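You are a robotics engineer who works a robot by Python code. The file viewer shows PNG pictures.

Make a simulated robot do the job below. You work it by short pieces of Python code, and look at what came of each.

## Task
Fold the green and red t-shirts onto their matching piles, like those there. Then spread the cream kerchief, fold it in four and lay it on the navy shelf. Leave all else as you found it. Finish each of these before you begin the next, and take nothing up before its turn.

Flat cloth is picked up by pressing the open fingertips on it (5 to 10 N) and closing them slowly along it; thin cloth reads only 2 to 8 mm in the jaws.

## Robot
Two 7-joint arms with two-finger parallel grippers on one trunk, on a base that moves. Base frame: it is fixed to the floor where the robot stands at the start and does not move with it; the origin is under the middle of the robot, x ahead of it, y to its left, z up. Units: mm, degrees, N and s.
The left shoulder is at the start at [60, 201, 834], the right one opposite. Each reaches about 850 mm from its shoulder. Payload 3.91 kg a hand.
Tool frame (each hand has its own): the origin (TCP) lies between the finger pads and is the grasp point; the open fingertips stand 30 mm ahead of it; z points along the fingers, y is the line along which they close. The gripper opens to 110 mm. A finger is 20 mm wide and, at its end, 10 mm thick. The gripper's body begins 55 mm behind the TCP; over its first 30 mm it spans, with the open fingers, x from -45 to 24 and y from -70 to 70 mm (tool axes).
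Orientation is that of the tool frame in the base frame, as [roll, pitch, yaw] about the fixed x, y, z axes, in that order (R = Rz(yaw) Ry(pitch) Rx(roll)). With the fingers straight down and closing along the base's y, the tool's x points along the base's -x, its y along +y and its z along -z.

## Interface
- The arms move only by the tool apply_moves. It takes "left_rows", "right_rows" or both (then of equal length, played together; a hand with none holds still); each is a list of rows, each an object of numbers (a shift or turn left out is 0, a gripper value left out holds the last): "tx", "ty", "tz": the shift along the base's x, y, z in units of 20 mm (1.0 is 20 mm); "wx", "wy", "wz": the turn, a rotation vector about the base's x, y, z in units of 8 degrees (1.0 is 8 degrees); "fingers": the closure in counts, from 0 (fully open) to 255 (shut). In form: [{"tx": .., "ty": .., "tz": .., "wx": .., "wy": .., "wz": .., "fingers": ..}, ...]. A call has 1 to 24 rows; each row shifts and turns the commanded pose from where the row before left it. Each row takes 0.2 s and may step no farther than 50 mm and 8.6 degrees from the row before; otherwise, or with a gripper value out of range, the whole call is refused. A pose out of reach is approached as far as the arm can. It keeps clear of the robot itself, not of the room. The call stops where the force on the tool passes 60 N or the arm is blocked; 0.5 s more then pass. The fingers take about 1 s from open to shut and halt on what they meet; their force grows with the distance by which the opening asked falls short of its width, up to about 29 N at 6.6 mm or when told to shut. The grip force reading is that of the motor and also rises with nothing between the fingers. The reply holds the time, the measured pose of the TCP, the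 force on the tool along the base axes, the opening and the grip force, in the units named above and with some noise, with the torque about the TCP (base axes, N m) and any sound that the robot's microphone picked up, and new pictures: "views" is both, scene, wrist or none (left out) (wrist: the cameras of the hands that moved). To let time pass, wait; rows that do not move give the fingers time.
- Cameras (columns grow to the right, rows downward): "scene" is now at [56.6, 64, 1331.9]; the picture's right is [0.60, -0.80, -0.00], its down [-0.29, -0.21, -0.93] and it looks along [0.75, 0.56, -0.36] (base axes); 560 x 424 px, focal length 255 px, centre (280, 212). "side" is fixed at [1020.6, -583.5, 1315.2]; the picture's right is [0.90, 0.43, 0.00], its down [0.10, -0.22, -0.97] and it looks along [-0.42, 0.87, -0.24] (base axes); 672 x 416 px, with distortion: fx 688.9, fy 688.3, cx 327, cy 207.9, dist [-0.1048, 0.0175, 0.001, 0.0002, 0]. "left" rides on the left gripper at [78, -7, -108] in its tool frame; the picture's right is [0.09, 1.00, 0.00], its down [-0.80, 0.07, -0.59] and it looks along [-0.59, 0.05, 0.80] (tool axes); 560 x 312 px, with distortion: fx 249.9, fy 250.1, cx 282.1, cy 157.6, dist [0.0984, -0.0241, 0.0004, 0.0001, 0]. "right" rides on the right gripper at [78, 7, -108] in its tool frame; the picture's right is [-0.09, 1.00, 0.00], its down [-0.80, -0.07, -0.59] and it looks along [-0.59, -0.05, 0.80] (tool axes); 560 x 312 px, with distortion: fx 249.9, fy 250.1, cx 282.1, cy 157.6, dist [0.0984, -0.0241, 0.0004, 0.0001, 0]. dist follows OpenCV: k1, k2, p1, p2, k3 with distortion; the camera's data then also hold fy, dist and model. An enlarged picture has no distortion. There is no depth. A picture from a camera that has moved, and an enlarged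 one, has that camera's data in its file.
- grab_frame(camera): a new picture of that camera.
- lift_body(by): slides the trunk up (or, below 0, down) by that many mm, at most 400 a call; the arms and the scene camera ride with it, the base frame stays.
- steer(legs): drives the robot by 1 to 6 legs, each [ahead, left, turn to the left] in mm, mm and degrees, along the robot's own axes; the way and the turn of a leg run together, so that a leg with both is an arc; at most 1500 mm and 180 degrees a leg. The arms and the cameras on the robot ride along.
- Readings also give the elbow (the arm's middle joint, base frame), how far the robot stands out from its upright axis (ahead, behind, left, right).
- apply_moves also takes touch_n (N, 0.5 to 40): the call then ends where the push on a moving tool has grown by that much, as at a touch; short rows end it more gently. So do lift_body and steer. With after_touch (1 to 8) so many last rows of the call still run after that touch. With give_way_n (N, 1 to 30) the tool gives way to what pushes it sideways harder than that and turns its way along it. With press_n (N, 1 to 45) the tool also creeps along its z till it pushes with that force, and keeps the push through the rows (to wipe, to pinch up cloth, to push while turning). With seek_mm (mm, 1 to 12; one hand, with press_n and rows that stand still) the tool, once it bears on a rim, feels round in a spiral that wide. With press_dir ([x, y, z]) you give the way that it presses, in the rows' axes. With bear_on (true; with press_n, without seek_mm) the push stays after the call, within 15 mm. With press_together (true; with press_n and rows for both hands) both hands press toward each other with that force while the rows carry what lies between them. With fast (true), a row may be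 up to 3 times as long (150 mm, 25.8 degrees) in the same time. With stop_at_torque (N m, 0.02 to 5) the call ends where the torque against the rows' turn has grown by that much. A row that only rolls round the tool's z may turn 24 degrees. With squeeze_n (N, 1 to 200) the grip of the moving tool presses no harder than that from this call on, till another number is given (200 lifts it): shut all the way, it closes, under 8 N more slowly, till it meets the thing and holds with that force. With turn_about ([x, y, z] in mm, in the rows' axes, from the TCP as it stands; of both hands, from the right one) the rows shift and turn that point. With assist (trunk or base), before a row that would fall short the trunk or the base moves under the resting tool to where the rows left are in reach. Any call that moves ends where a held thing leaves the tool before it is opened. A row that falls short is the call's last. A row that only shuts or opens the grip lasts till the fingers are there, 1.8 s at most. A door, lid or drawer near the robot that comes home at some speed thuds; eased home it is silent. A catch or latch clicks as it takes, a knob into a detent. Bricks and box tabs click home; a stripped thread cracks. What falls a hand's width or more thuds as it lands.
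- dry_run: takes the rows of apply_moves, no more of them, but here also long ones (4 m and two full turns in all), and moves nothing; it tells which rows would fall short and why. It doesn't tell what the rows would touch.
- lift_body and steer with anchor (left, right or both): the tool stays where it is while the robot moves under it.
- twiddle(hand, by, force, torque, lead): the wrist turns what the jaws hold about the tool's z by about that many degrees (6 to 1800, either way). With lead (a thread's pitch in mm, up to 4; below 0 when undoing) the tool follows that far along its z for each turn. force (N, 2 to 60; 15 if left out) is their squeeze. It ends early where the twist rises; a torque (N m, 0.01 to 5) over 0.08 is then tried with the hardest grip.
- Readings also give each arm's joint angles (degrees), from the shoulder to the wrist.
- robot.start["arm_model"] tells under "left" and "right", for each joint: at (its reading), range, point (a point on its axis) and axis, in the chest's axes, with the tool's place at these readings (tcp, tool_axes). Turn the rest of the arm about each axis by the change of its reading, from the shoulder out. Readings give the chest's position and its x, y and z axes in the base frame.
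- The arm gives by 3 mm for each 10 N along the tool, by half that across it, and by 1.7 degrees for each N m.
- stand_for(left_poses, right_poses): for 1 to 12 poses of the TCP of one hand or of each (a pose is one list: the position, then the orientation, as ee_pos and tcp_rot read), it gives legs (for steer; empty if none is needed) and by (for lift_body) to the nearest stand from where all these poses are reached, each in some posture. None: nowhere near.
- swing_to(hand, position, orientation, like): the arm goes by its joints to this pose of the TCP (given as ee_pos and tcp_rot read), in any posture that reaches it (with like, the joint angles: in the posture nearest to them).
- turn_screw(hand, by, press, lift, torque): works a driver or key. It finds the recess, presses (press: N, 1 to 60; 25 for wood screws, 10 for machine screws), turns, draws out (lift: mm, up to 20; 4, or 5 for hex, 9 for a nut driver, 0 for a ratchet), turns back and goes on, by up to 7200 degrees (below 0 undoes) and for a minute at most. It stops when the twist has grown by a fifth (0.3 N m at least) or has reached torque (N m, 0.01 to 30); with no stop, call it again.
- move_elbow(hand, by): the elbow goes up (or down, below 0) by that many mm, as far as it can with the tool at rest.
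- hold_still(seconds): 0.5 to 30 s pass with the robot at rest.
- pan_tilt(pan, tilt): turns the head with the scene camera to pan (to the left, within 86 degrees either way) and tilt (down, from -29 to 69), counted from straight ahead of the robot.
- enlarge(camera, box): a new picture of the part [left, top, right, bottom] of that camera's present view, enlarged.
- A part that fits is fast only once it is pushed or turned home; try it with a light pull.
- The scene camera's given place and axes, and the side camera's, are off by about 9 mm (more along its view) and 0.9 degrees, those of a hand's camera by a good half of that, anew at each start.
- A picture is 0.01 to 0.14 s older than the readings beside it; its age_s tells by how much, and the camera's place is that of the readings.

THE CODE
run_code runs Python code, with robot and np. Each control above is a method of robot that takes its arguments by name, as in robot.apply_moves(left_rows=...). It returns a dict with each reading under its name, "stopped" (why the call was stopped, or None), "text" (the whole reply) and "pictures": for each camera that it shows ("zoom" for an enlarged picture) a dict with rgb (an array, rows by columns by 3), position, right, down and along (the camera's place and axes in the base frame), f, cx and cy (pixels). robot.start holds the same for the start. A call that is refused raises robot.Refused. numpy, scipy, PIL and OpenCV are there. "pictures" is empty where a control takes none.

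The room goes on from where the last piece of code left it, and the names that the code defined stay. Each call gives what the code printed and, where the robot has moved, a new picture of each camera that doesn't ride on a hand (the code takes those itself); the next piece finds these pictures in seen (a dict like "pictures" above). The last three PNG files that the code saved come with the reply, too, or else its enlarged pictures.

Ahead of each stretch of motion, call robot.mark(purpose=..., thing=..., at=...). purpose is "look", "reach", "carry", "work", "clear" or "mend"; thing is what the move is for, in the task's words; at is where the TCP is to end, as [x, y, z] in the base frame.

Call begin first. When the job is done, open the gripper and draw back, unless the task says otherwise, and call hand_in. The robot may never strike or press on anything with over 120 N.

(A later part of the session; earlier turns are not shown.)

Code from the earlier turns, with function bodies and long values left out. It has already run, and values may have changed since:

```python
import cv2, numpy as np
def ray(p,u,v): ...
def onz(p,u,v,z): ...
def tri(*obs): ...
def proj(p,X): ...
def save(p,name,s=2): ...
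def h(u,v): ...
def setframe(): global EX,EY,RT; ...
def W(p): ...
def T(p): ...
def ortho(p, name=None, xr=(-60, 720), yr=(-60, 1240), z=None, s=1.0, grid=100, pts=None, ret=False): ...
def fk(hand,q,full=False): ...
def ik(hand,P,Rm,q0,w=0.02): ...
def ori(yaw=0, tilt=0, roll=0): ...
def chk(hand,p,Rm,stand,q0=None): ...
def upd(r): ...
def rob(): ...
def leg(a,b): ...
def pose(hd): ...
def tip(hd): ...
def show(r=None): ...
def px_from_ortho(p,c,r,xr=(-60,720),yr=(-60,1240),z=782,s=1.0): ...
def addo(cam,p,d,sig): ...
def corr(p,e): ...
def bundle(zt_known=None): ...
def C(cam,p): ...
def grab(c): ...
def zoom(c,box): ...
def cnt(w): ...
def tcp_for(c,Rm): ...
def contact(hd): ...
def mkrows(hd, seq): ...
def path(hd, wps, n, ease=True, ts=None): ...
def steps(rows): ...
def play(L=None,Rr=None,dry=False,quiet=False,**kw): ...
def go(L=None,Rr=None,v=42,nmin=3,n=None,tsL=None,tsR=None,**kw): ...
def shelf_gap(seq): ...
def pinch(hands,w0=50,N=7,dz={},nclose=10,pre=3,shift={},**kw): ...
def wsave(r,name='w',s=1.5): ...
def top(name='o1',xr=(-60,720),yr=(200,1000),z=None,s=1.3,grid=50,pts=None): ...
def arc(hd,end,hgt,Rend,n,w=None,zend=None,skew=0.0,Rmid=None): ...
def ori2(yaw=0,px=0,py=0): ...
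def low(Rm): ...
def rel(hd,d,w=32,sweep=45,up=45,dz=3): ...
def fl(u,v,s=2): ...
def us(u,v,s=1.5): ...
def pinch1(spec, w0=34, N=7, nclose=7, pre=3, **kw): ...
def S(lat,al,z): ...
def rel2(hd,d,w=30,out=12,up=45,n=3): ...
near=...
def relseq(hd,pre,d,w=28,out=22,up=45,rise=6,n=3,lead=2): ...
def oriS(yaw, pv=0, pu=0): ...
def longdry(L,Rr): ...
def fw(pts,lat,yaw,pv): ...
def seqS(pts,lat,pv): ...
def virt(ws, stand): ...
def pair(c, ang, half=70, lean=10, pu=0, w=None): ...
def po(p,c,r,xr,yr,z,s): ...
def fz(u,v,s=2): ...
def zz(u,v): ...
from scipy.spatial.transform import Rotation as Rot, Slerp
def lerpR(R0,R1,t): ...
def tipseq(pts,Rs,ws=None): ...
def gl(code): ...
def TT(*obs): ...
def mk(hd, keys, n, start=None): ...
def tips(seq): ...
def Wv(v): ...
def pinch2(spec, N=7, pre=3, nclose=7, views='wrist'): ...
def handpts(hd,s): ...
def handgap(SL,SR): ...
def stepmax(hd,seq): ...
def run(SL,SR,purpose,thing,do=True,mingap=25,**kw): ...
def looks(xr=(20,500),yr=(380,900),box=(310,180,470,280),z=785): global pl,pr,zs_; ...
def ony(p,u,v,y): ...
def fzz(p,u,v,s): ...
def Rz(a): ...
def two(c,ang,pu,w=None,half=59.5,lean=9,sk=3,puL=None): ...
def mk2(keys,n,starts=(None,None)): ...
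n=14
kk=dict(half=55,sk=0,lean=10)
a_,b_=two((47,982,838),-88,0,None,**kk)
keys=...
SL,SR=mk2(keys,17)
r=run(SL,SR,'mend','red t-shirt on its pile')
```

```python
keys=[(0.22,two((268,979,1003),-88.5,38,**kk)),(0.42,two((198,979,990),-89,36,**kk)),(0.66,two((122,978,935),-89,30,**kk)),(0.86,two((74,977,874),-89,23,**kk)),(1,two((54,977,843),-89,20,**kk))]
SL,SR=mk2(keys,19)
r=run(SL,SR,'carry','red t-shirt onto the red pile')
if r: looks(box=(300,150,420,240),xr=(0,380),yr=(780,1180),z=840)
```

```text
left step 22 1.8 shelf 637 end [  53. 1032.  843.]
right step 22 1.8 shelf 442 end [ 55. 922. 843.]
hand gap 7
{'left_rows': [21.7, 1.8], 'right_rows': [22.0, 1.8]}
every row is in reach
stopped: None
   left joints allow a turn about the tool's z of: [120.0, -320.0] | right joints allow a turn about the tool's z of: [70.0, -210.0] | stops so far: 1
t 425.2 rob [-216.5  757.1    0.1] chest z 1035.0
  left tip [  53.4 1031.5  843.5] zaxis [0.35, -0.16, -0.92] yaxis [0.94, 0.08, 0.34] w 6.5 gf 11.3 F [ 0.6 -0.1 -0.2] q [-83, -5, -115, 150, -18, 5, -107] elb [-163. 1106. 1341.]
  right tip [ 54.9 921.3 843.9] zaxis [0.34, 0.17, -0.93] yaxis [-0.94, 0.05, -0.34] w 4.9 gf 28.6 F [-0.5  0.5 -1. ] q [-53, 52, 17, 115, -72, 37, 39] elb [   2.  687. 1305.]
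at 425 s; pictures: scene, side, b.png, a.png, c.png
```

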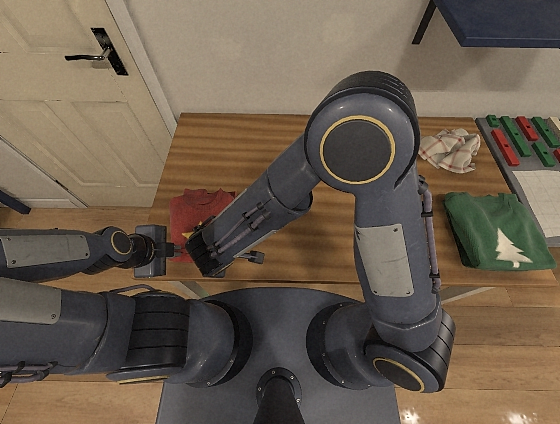

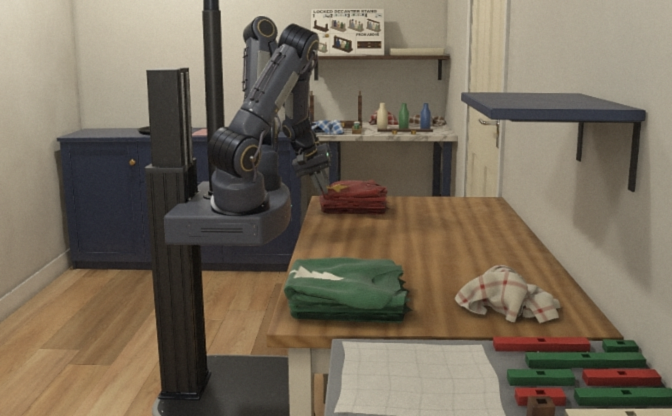

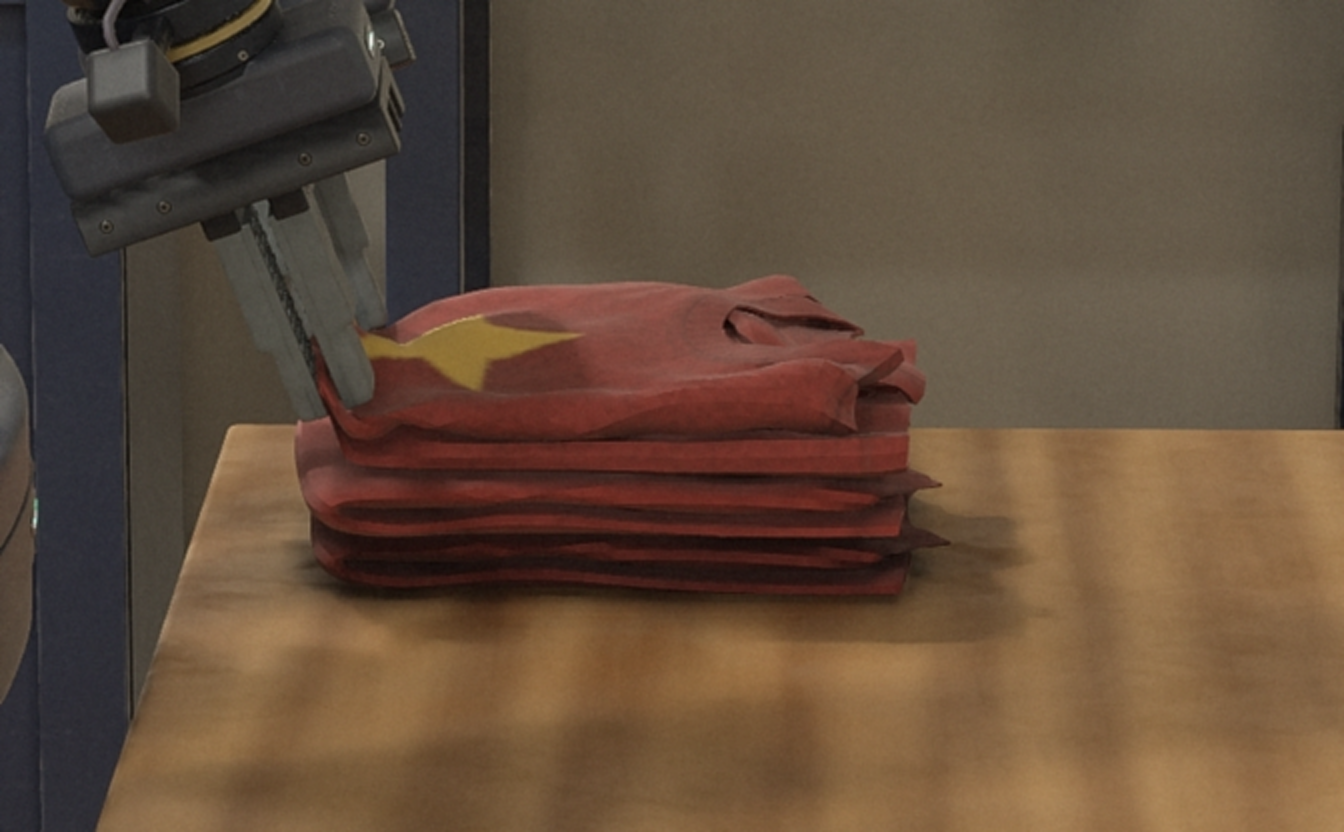

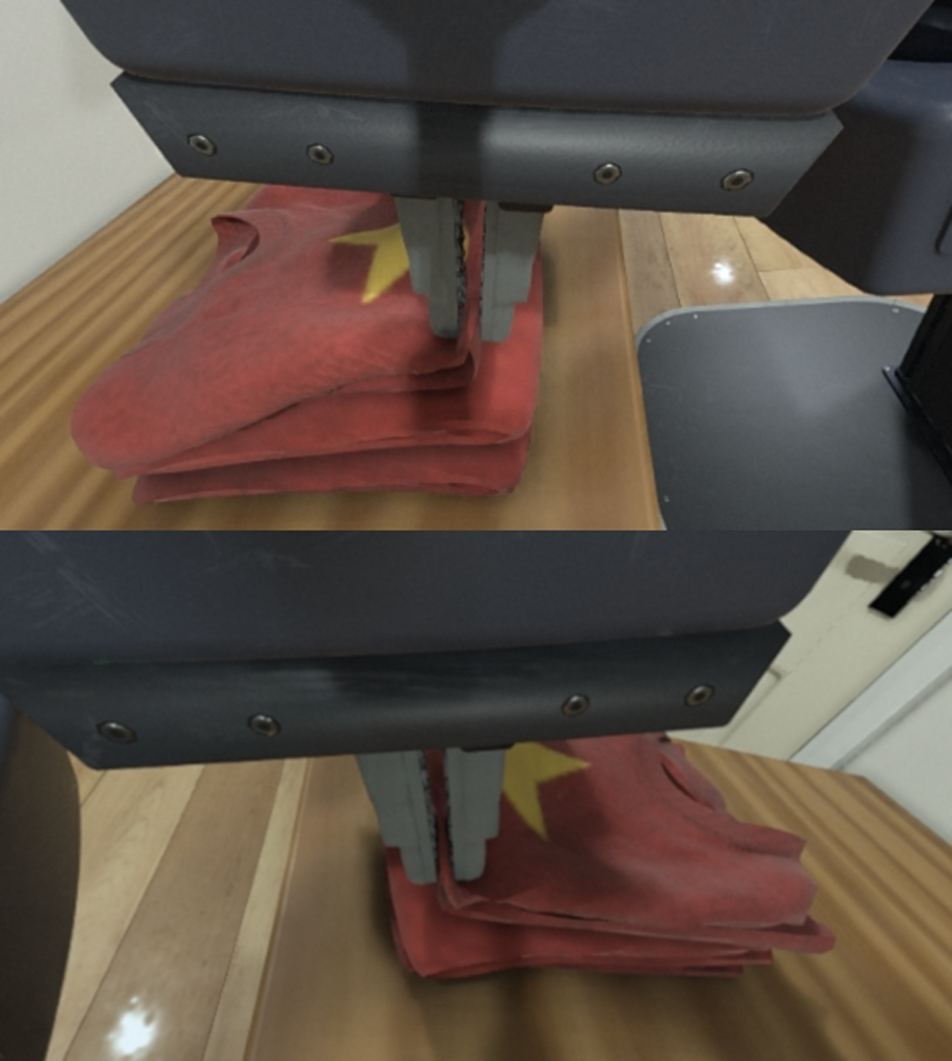

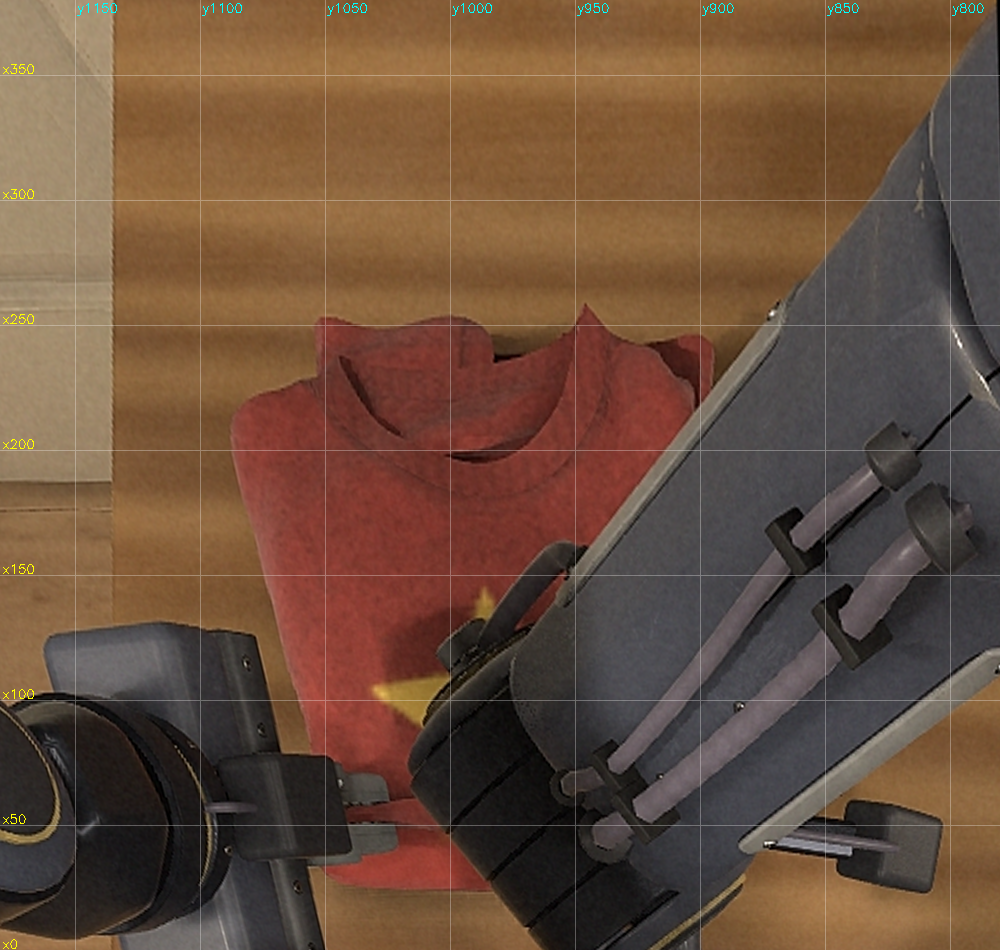

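```python
n=16
keys=[(1/n,two((53,977,840),-89,20,6,**kk)),(2/n,two((53,977,840),-89,20,16,**kk)),(4/n,two((49,977,843),-89,19,27,**kk)),(6.5/n,two((38,977,862),-89,13,29,**kk)),(9/n,two((52,974,905),-89,8,30,**kk))]
L=[(k[0],)+k[1][0] for k in keys]+[(1,(200,1060,985),ori2(-60,8,-4),30)]
R=[(k[0],)+k[1][1] for k in keys]+[(1,(190,760,950),ori2(60,10,4),30)]
SL=mk('left',L,n); SR=mk('right',R,n)
SL[0]=(SL[0][0],SL[0][1],None); SR[0]=(SR[0][0],SR[0][1],None)
r=run(SL,SR,'clear','red t-shirt')
if r:
    zc=zoom('scene',[150,175,250,275]); save(zc,'c',1.6)
    z4=zoom('side',[312,168,396,220]); save(z4,'b',1.6)
    zk=zoom('side',[445,255,575,335]); save(zk,'a',2)
```

```text
left step 33 4.0 shelf 663 end [ 200. 1060.  985.]
right step 43 4.3 shelf 366 end [190. 760. 950.]
hand gap 19
{'left_rows': [33.3, 4.0], 'right_rows': [43.2, 4.3]}
every row is in reach
stopped: None
   left joints allow a turn about the tool's z of: [100.0, -160.0] | right joints allow a turn about the tool's z of: [240.0, -190.0] | stops so far: 1
t 429.7 rob [-216.5  757.1    0.1] chest z 1035.4
  left tip [ 200.4 1059.8  984.5] zaxis [0.14, -0.07, -0.99] yaxis [0.86, 0.5, 0.09] w 29.6 gf 0.1 F [-0.  -0.3 -0.4] q [-58, 36, -93, 107, 30, 61, -104] elb [ -53.  899. 1351.]
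  right tip [190.5 760.3 949.1] zaxis [0.18, 0.07, -0.98] yaxis [-0.86, 0.49, -0.12] w 29.9 gf 0.1 F [-0.4  0.1 -0.4] q [-16, 30, 26, 108, -40, 54, 4] elb [   9.  505. 1326.]
at 430 s; pictures: scene, side, c.png, b.png, a.png
```

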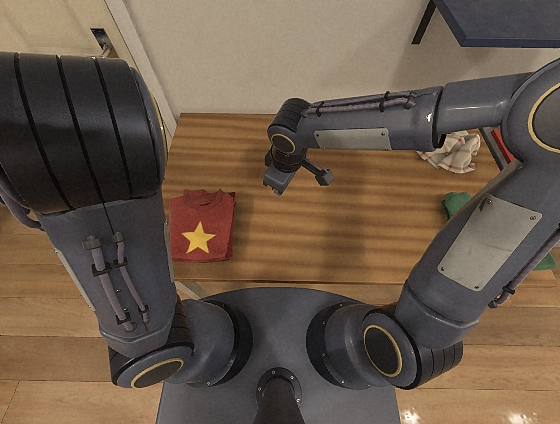

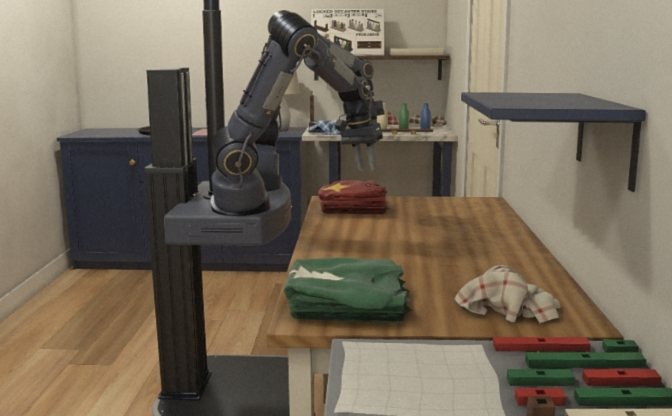

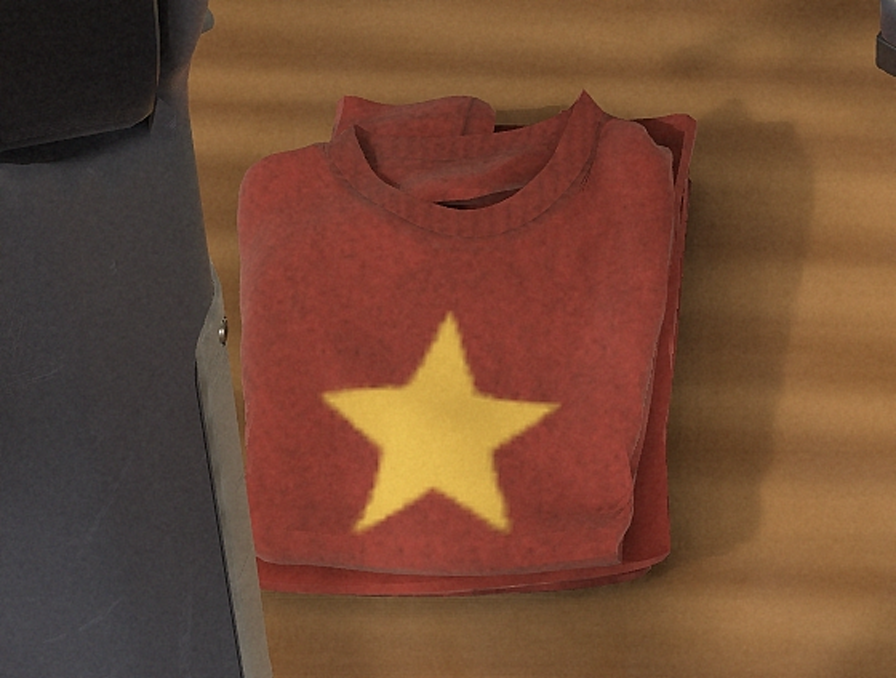

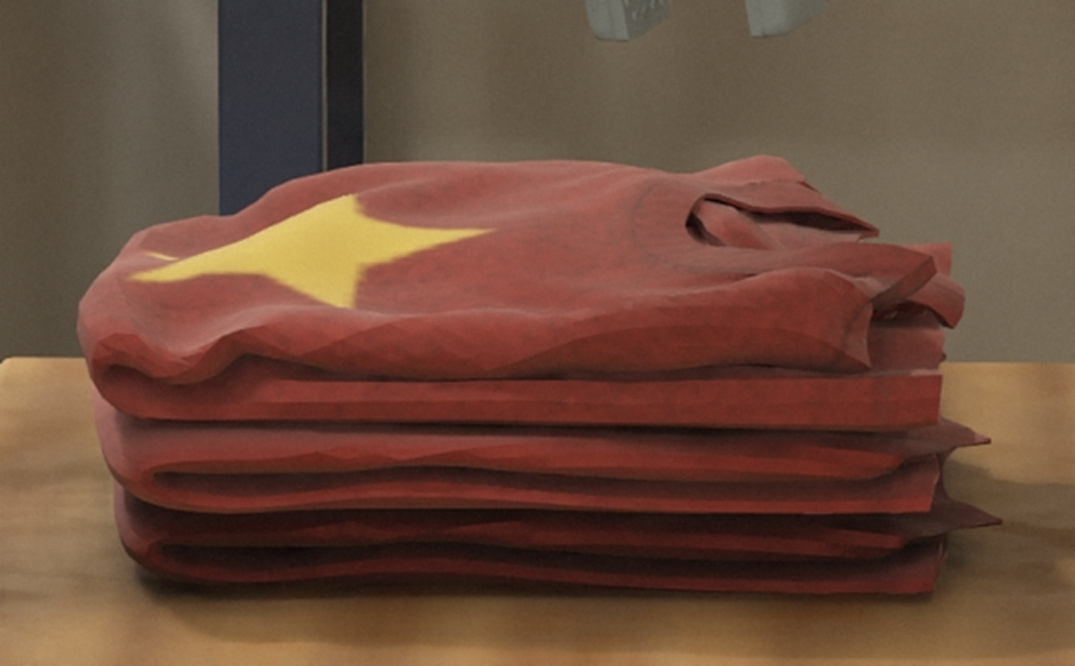

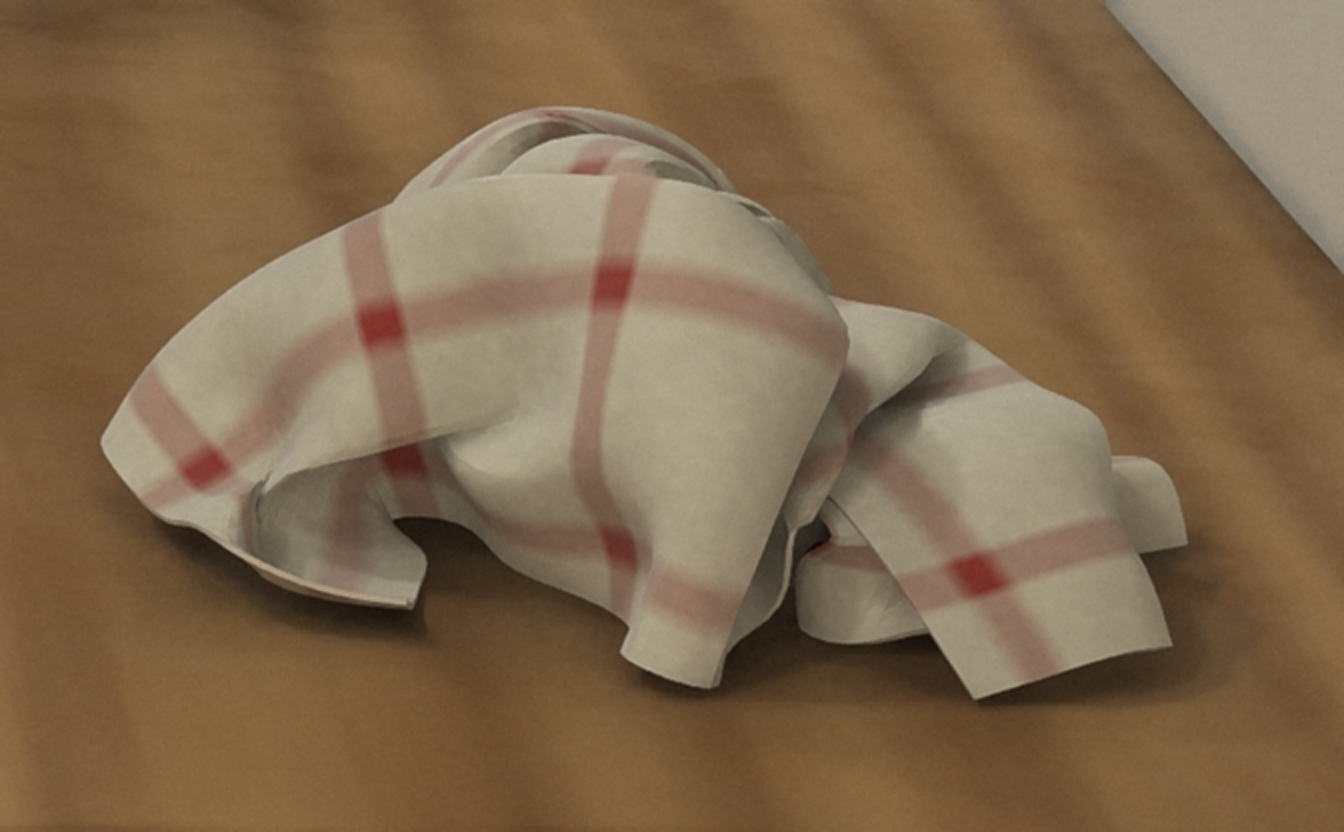

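```python
robot.mark(purpose='reach',thing='cream kerchief',at=W(pose('right')[0]+[0,-197,0]).tolist())
r=upd(robot.steer(legs=[leg(rob(),[-216,560,0])])); show(r)
pc=grab('scene'); save(pc,'a',2)
u,v=proj(pc,W(np.array([490,180,800.])))[0]; print(u,v)
zc=zoom('scene',[int(u-55),int(v-42),int(u+55),int(v+42)]); save(zc,'c',2)
```

```text
stopped: None
   stops so far: 1
t 431.7 rob [-216.2  557.3    0.4] chest z 1035.4
  left tip [202.1 858.7 984.6] zaxis [0.14, -0.07, -0.99] yaxis [0.86, 0.5, 0.09] w 29.6 gf 0.0 F [ 0.2 -0.4 -0.4] q [-58, 36, -93, 107, 30, 61, -104] elb [ -52.  698. 1351.]
  right tip [191.7 559.1 949.5] zaxis [0.18, 0.07, -0.98] yaxis [-0.86, 0.5, -0.12] w 29.9 gf 0.1 F [-0.6 -0.1 -0.6] q [-16, 30, 26, 108, -40, 54, 4] elb [  10.  303. 1326.]
387.5411511810008 143.92551331768132
at 432 s; pictures: scene, side, a.png, c.png
```

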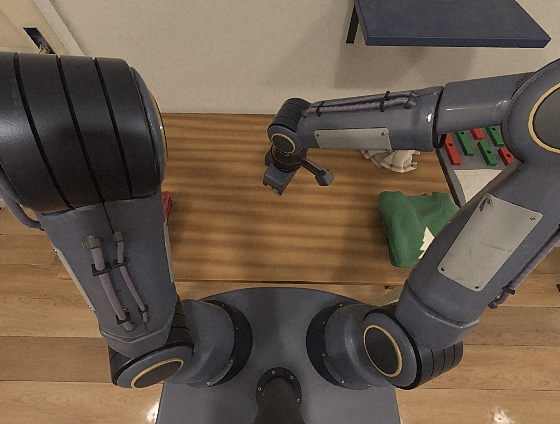

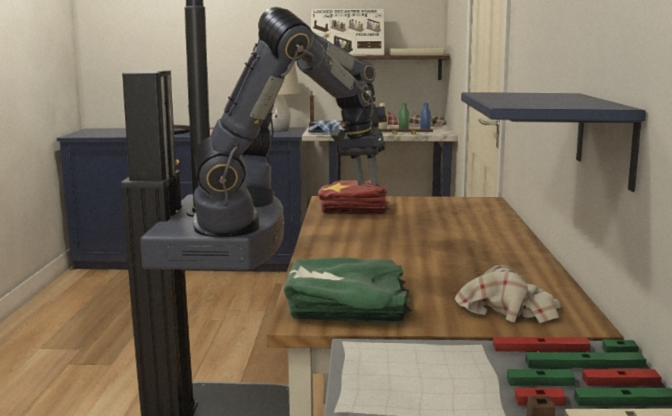

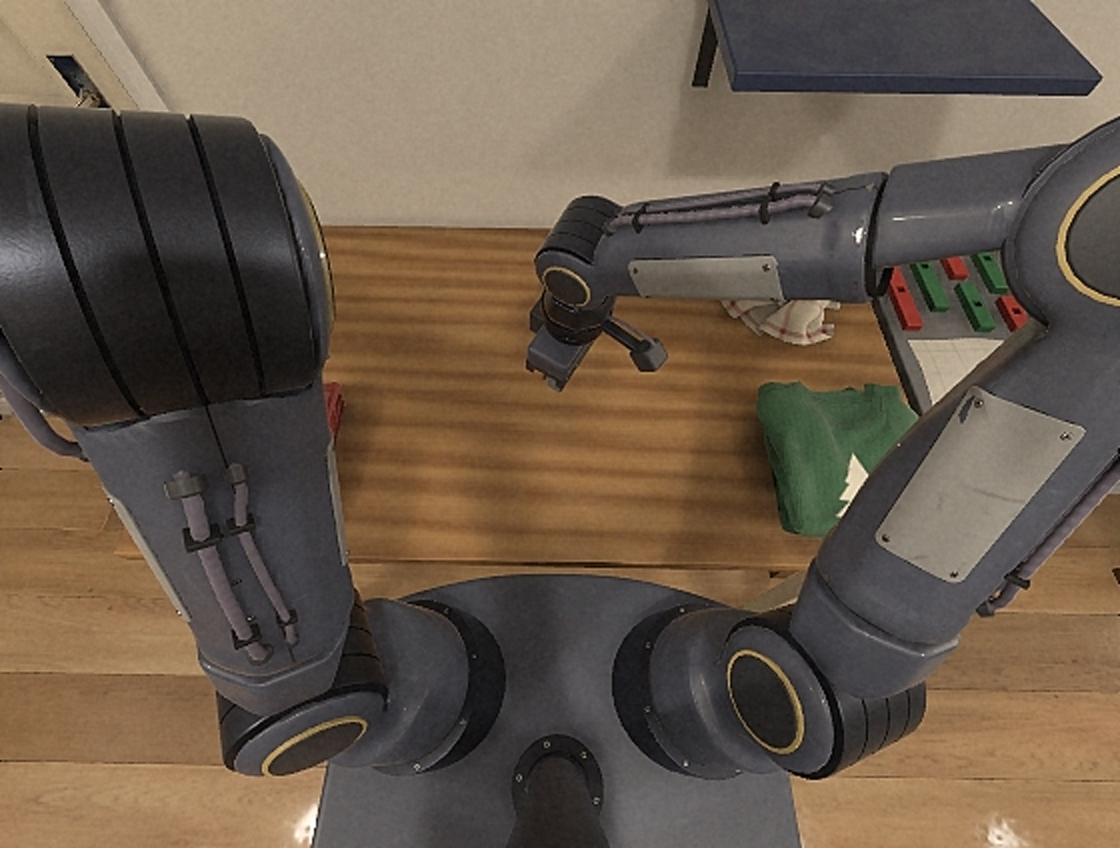

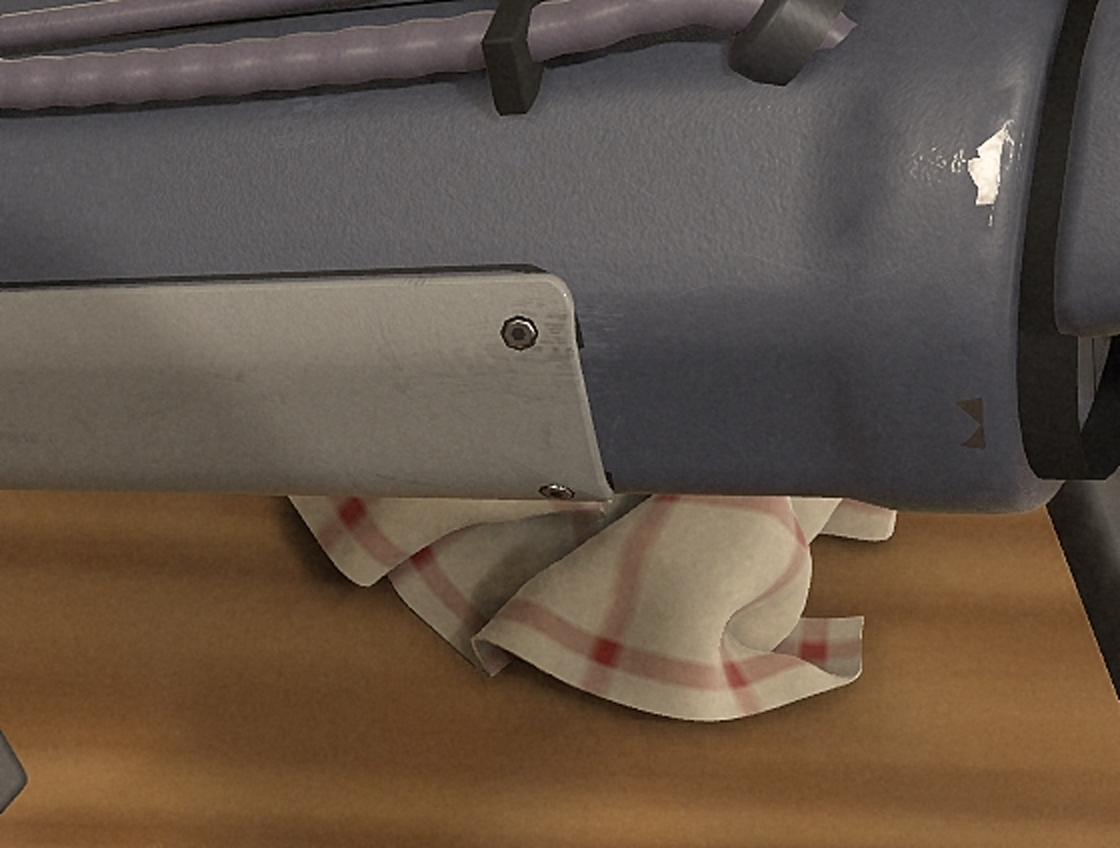

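```python
n=14
SR=mk('right',[(0.55,(290,390,925),ori2(10,14,-4),32),(1,(372,285,898),ori2(-32,19,-10),34)],n)
r=run(None,SR,'reach','cream kerchief',views='wrist')
if r:
    pr=grab('right'); save(pr['rgb'][::-1,::-1],'a',2.3)
    pc=grab('scene'); u,v=proj(pc,W(np.array([490,180,800.])))[0]
    zc=zoom('scene',[int(u-55),int(v-42),int(u+55),int(v+42)]); save(zc,'c',2)
    zk=zoom('side',[445,255,575,335])
```

```text
right step 33 6.9 shelf 50 end [372. 285. 898.]
hand gap 166
{'right_rows': [33.3, 6.9]}
every row is in reach
stopped: None
   right joints allow a turn about the tool's z of: [180.0, -240.0] | stops so far: 1
t 435.2 rob [-216.2  557.4    0.4] chest z 1035.3
  left tip [202.1 858.8 984.6] zaxis [0.14, -0.07, -0.99] yaxis [0.86, 0.5, 0.09] w 29.6 gf 0.1 F [ 0.2 -0.2 -0.3] q [-58, 36, -93, 107, 30, 61, -104] elb [ -52.  698. 1351.]
  right tip [371.7 284.7 897.6] zaxis [0.32, -0.17, -0.93] yaxis [0.55, 0.84, 0.03] w 33.0 gf 0.1 F [-0.5 -0.7 -1.3] q [-3, 36, -5, 91, -42, 40, 59] elb [  44.  275. 1296.]
at 435 s; pictures: scene, side, a.png, c.png
```

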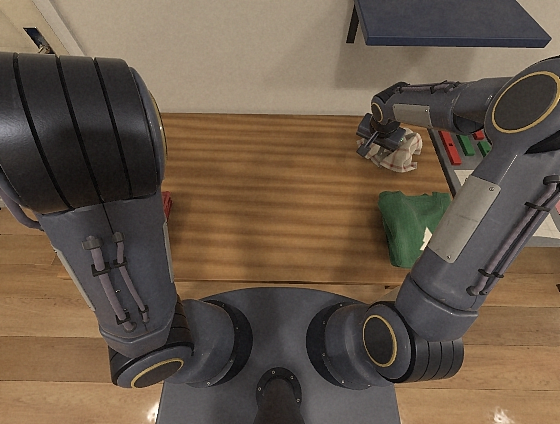

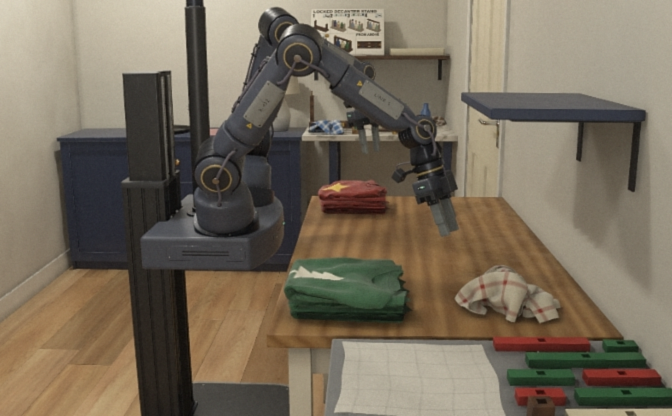

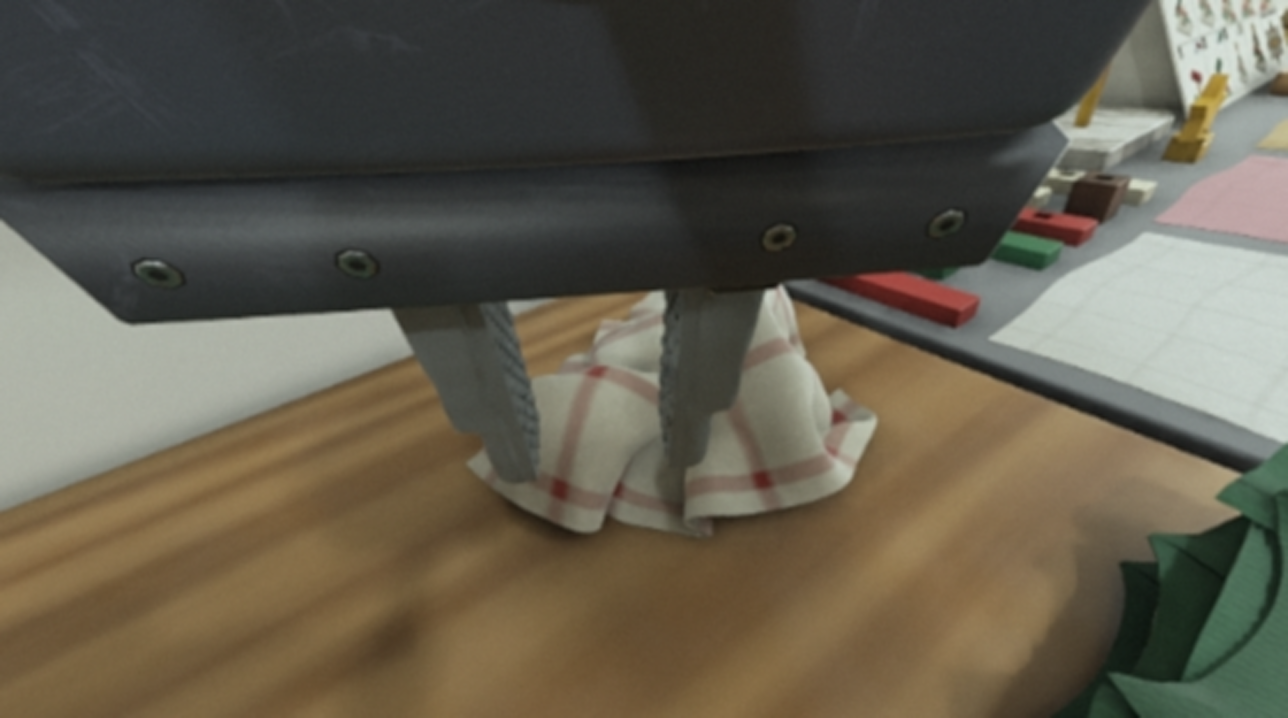

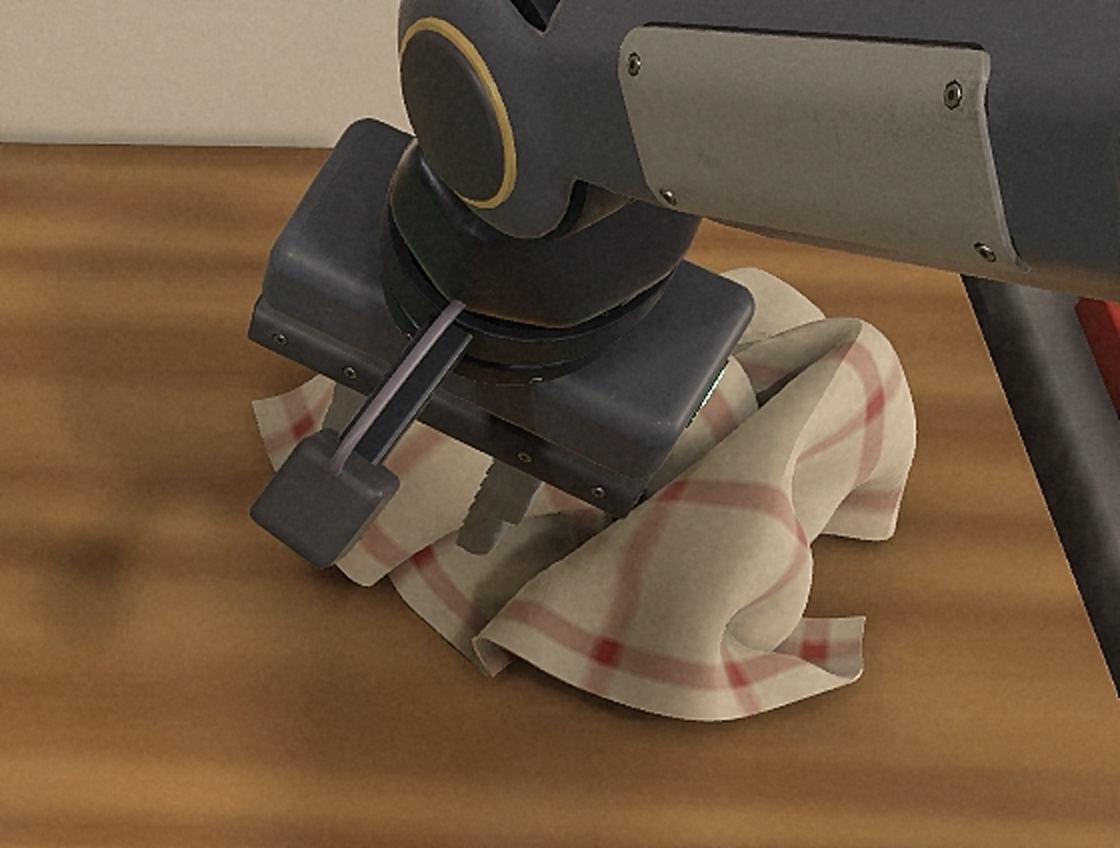

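```python
print('A',TT((zc,252/2,402/2),(pr,*fl(468,466,2.3))))
print('A first cross',TT((zc,302/2,428/2),(pr,*fl(497,472,2.3))))
print('A edge 2',TT((zc,368/2,586/2),(pr,*fl(597,532,2.3))))
print('B',TT((zc,865/2,618/2),(zk,413/2,607/2)),TT((zc,865/2,618/2),(pr,*fl(840,389,2.3))))
print('B cross',TT((zc,815/2,650/2),(pr,*fl(838,418,2.3))))
print('B curl',TT((zc,860/2,672/2),(pr,*fl(877,418,2.3))))
print('cross5',TT((zc,605/2,655/2),(pr,*fl(762,480,2.3))))
print('cross6',TT((zc,735/2,675/2),(zk,205/2,468/2)))
print('crossX',TT((zc,675/2,492/2),(zk,380/2,325/2)), TT((zc,875/2,405/2),(zk,612/2,285/2)))
zr=zoom('right',[160,50,370,200]); save(zr['rgb'][::-1,::-1],'a',2.3)
zk2=zoom('side',[448,280,498,322]); save(zk2,'b',1.8)
```

```text
A (array([519.6, 283.6, 782.8]), [0.3, 0.3])
A first cross (array([471.3, 283.1, 816.1]), [2.7, 2.7])
A edge 2 (array([438.8, 252.6, 776.1]), [1.3, 1.3])
B (array([421.7,  83.8, 785.3]), [1.6, 1.6]) (array([421.8,  82.9, 784.2]), [0.9, 0.9])
B cross (array([409.9, 101.4, 779.8]), [0.2, 0.2])
B curl (array([391.1,  95.5, 789.4]), [0.9, 0.9])
cross5 (array([399.5, 179.3, 788.8]), [1.0, 1.0])
cross6 (array([389.4, 139.1, 792. ]), [1.2, 1.2])
crossX (array([433.4, 161.9, 820.5]), [7.2, 7.2]) (array([460.3, 100. , 846.7]), [1.0, 1.0])
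at 435 s; pictures: a.png, b.png
```

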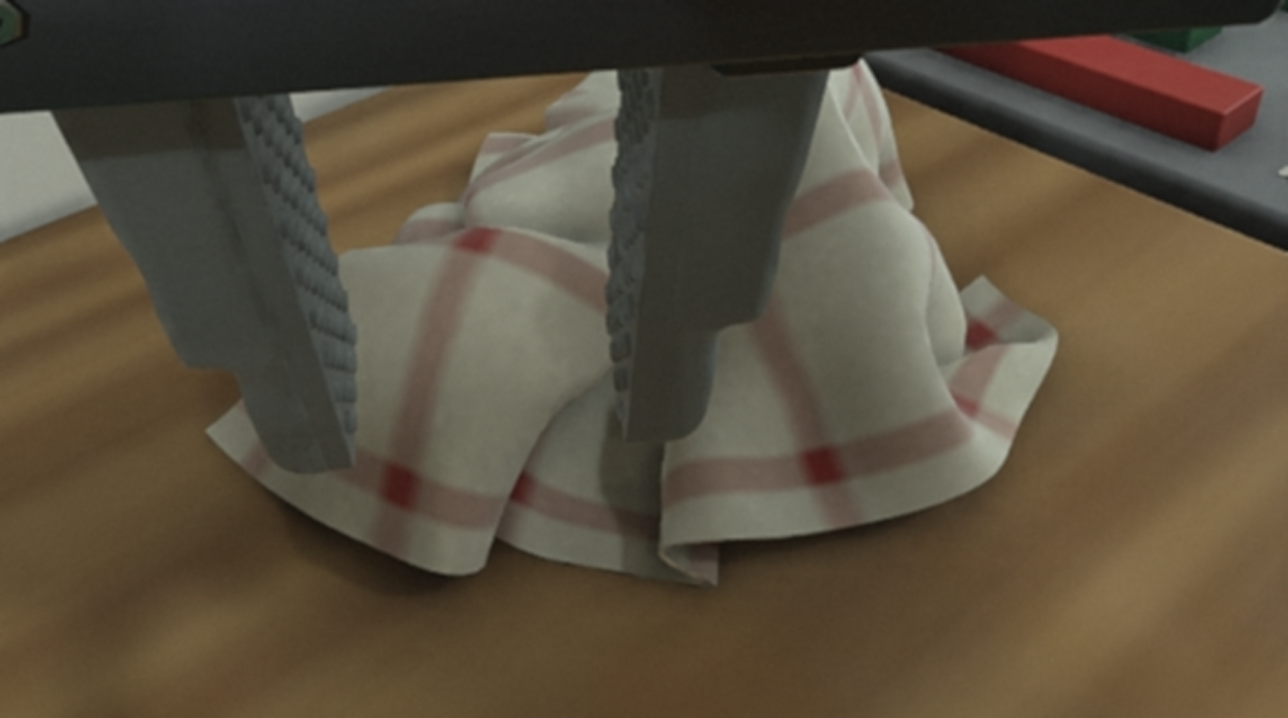

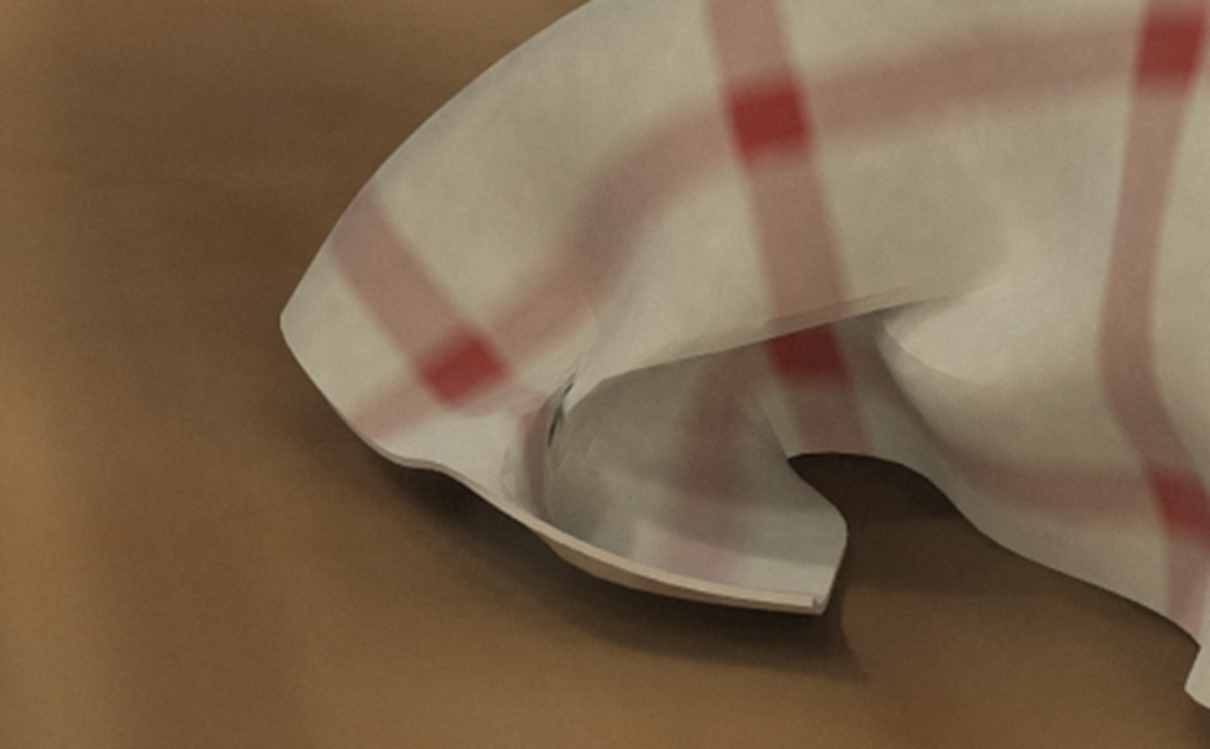

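```python
robot.mark(purpose='reach',thing='cream kerchief',at=W(pose('right')[0]+[0,-150,0]).tolist())
r=upd(robot.steer(legs=[leg(rob(),[-212,408,0])])); show(r)
pr=grab('right'); save(pr['rgb'][::-1,::-1],'a',2.3)
top('c',xr=(340,640),yr=(20,340),z=785,s=3,grid=20)
```

```text
stopped: None
   stops so far: 1
t 436.9 rob [-212.8  412.7   -0.3] chest z 1035.3
  left tip [208.5 703.9 984.7] zaxis [0.14, -0.07, -0.99] yaxis [0.87, 0.49, 0.09] w 29.6 gf 0.1 F [ 0.1 -0.5 -0.4] q [-58, 36, -93, 107, 30, 61, -104] elb [ -47.  545. 1351.]
  right tip [373.9 128.9 897.6] zaxis [0.32, -0.18, -0.93] yaxis [0.55, 0.83, 0.03] w 33.0 gf 0.0 F [-0.5 -0.7 -1.4] q [-3, 36, -5, 90, -42, 40, 59] elb [  46.  122. 1296.]
at 437 s; pictures: scene, side, a.png, c.png
```

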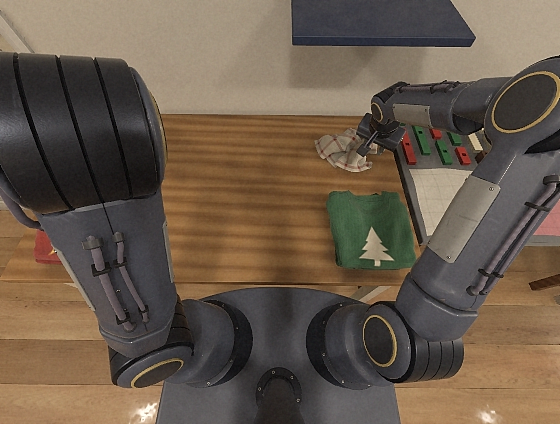

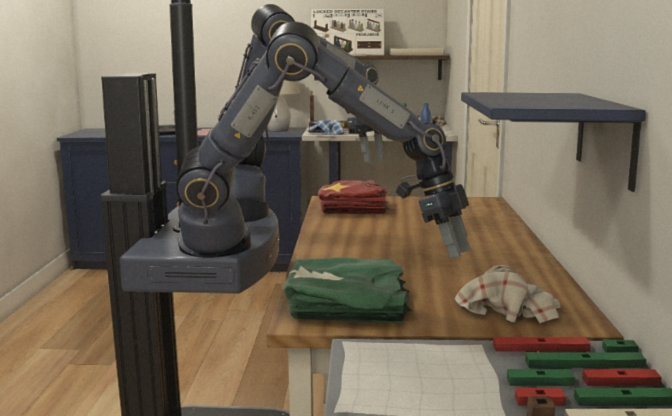

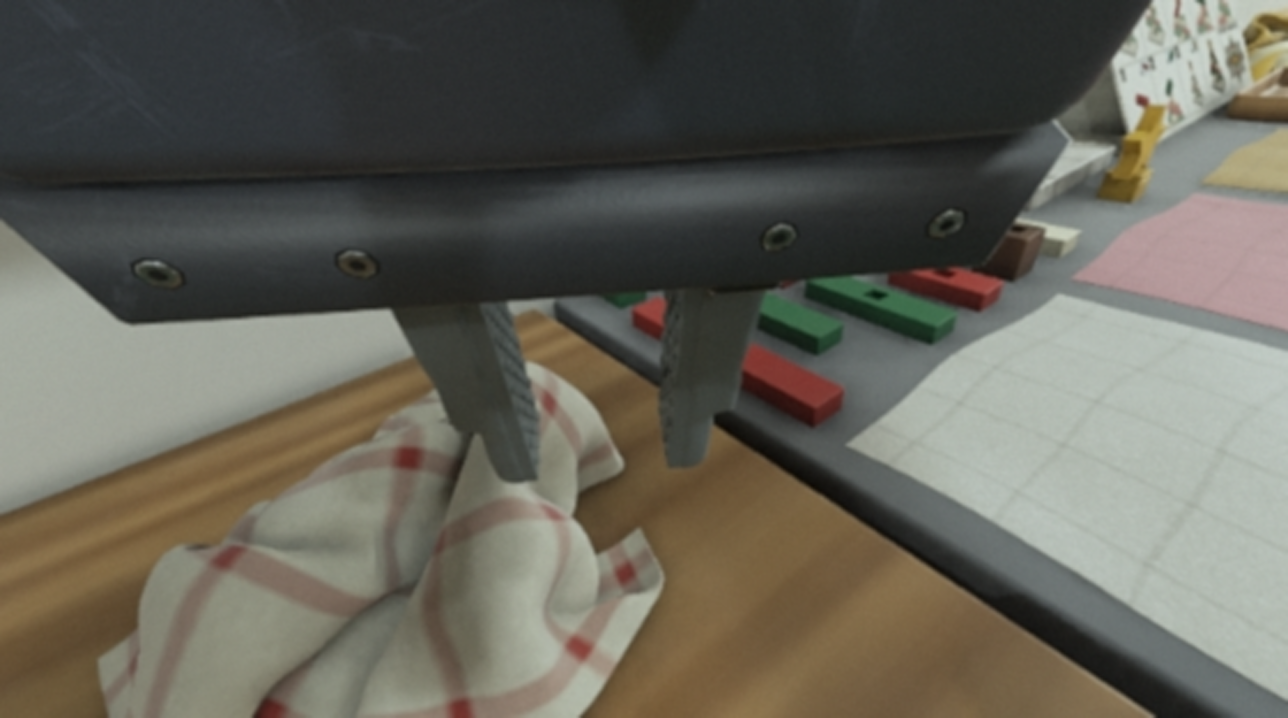

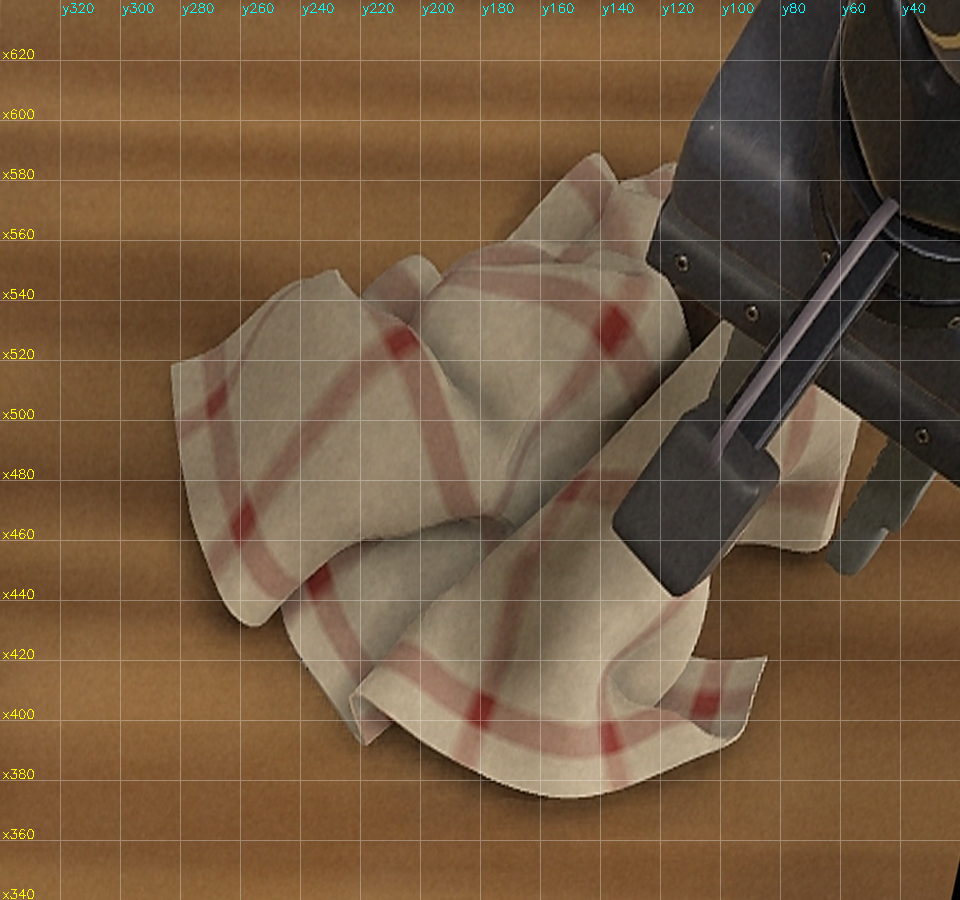

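```python
def lean(yaw,t,az=None):
    az=yaw if az is None else az
    ax=np.array([np.sin(np.radians(az)),-np.cos(np.radians(az)),0])
    return Rot.from_rotvec(ax*np.radians(t)).as_matrix()@ori2(yaw,0,0)
print(lean(-20,33)[:,2])
n=19
SL=mk('left',[(0.35,(310,560,925),lean(-45,18,-25),28),(0.72,(445,365,862),lean(-25,30),26),(1,(507,270,822),lean(-20,33),25)],n)
SR=mk('right',[(0.5,(392,92,862),ori2(-12,10,2),24),(0.85,(410,94,826),ori2(-4,3,3),22)],n)
r=run(SL,SR,'reach','cream kerchief corners')
if r:
    pl=grab('left'); pr=grab('right')
    near('left',pl,'a',z=785,R=60); near('right',pr,'b',z=784,R=60)
    zk=zoom('side',[440,230,580,335]); save(zk,'c',1.8)
```

```text
[ 0.5 -0.2 -0.8]
left step 37 3.3 shelf 61 end [507. 270. 822.]
right step 8 2.7 shelf 27 end [410.  94. 826.]
hand gap 54
{'left_rows': [37.2, 3.3], 'right_rows': [8.4, 2.7]}
every row is in reach
stopped: None
   left joints allow a turn about the tool's z of: [170.0, -180.0] | right joints allow a turn about the tool's z of: [200.0, -190.0] | stops so far: 1
t 441.8 rob [-212.8  412.8   -0.3] chest z 1035.1
  left tip [507.6 270.6 821.9] zaxis [0.51, -0.19, -0.84] yaxis [0.34, 0.94, 0.0] w 26.5 gf 0.0 F [ 0.5  0.1 -0.1] q [-45, 95, -71, 40, 64, 44, -12] elb [  86.  375. 1091.]
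  right tip [410.2  95.  826.7] zaxis [0.06, 0.06, -1.0] yaxis [0.07, 1.0, 0.06] w 23.1 gf 0.1 F [-0.4  0.2  0.2] q [17, 54, 12, 61, -29, 62, 6] elb [ 111.   65. 1193.]
at 442 s; pictures: scene, side, a.png, b.png, c.png
```

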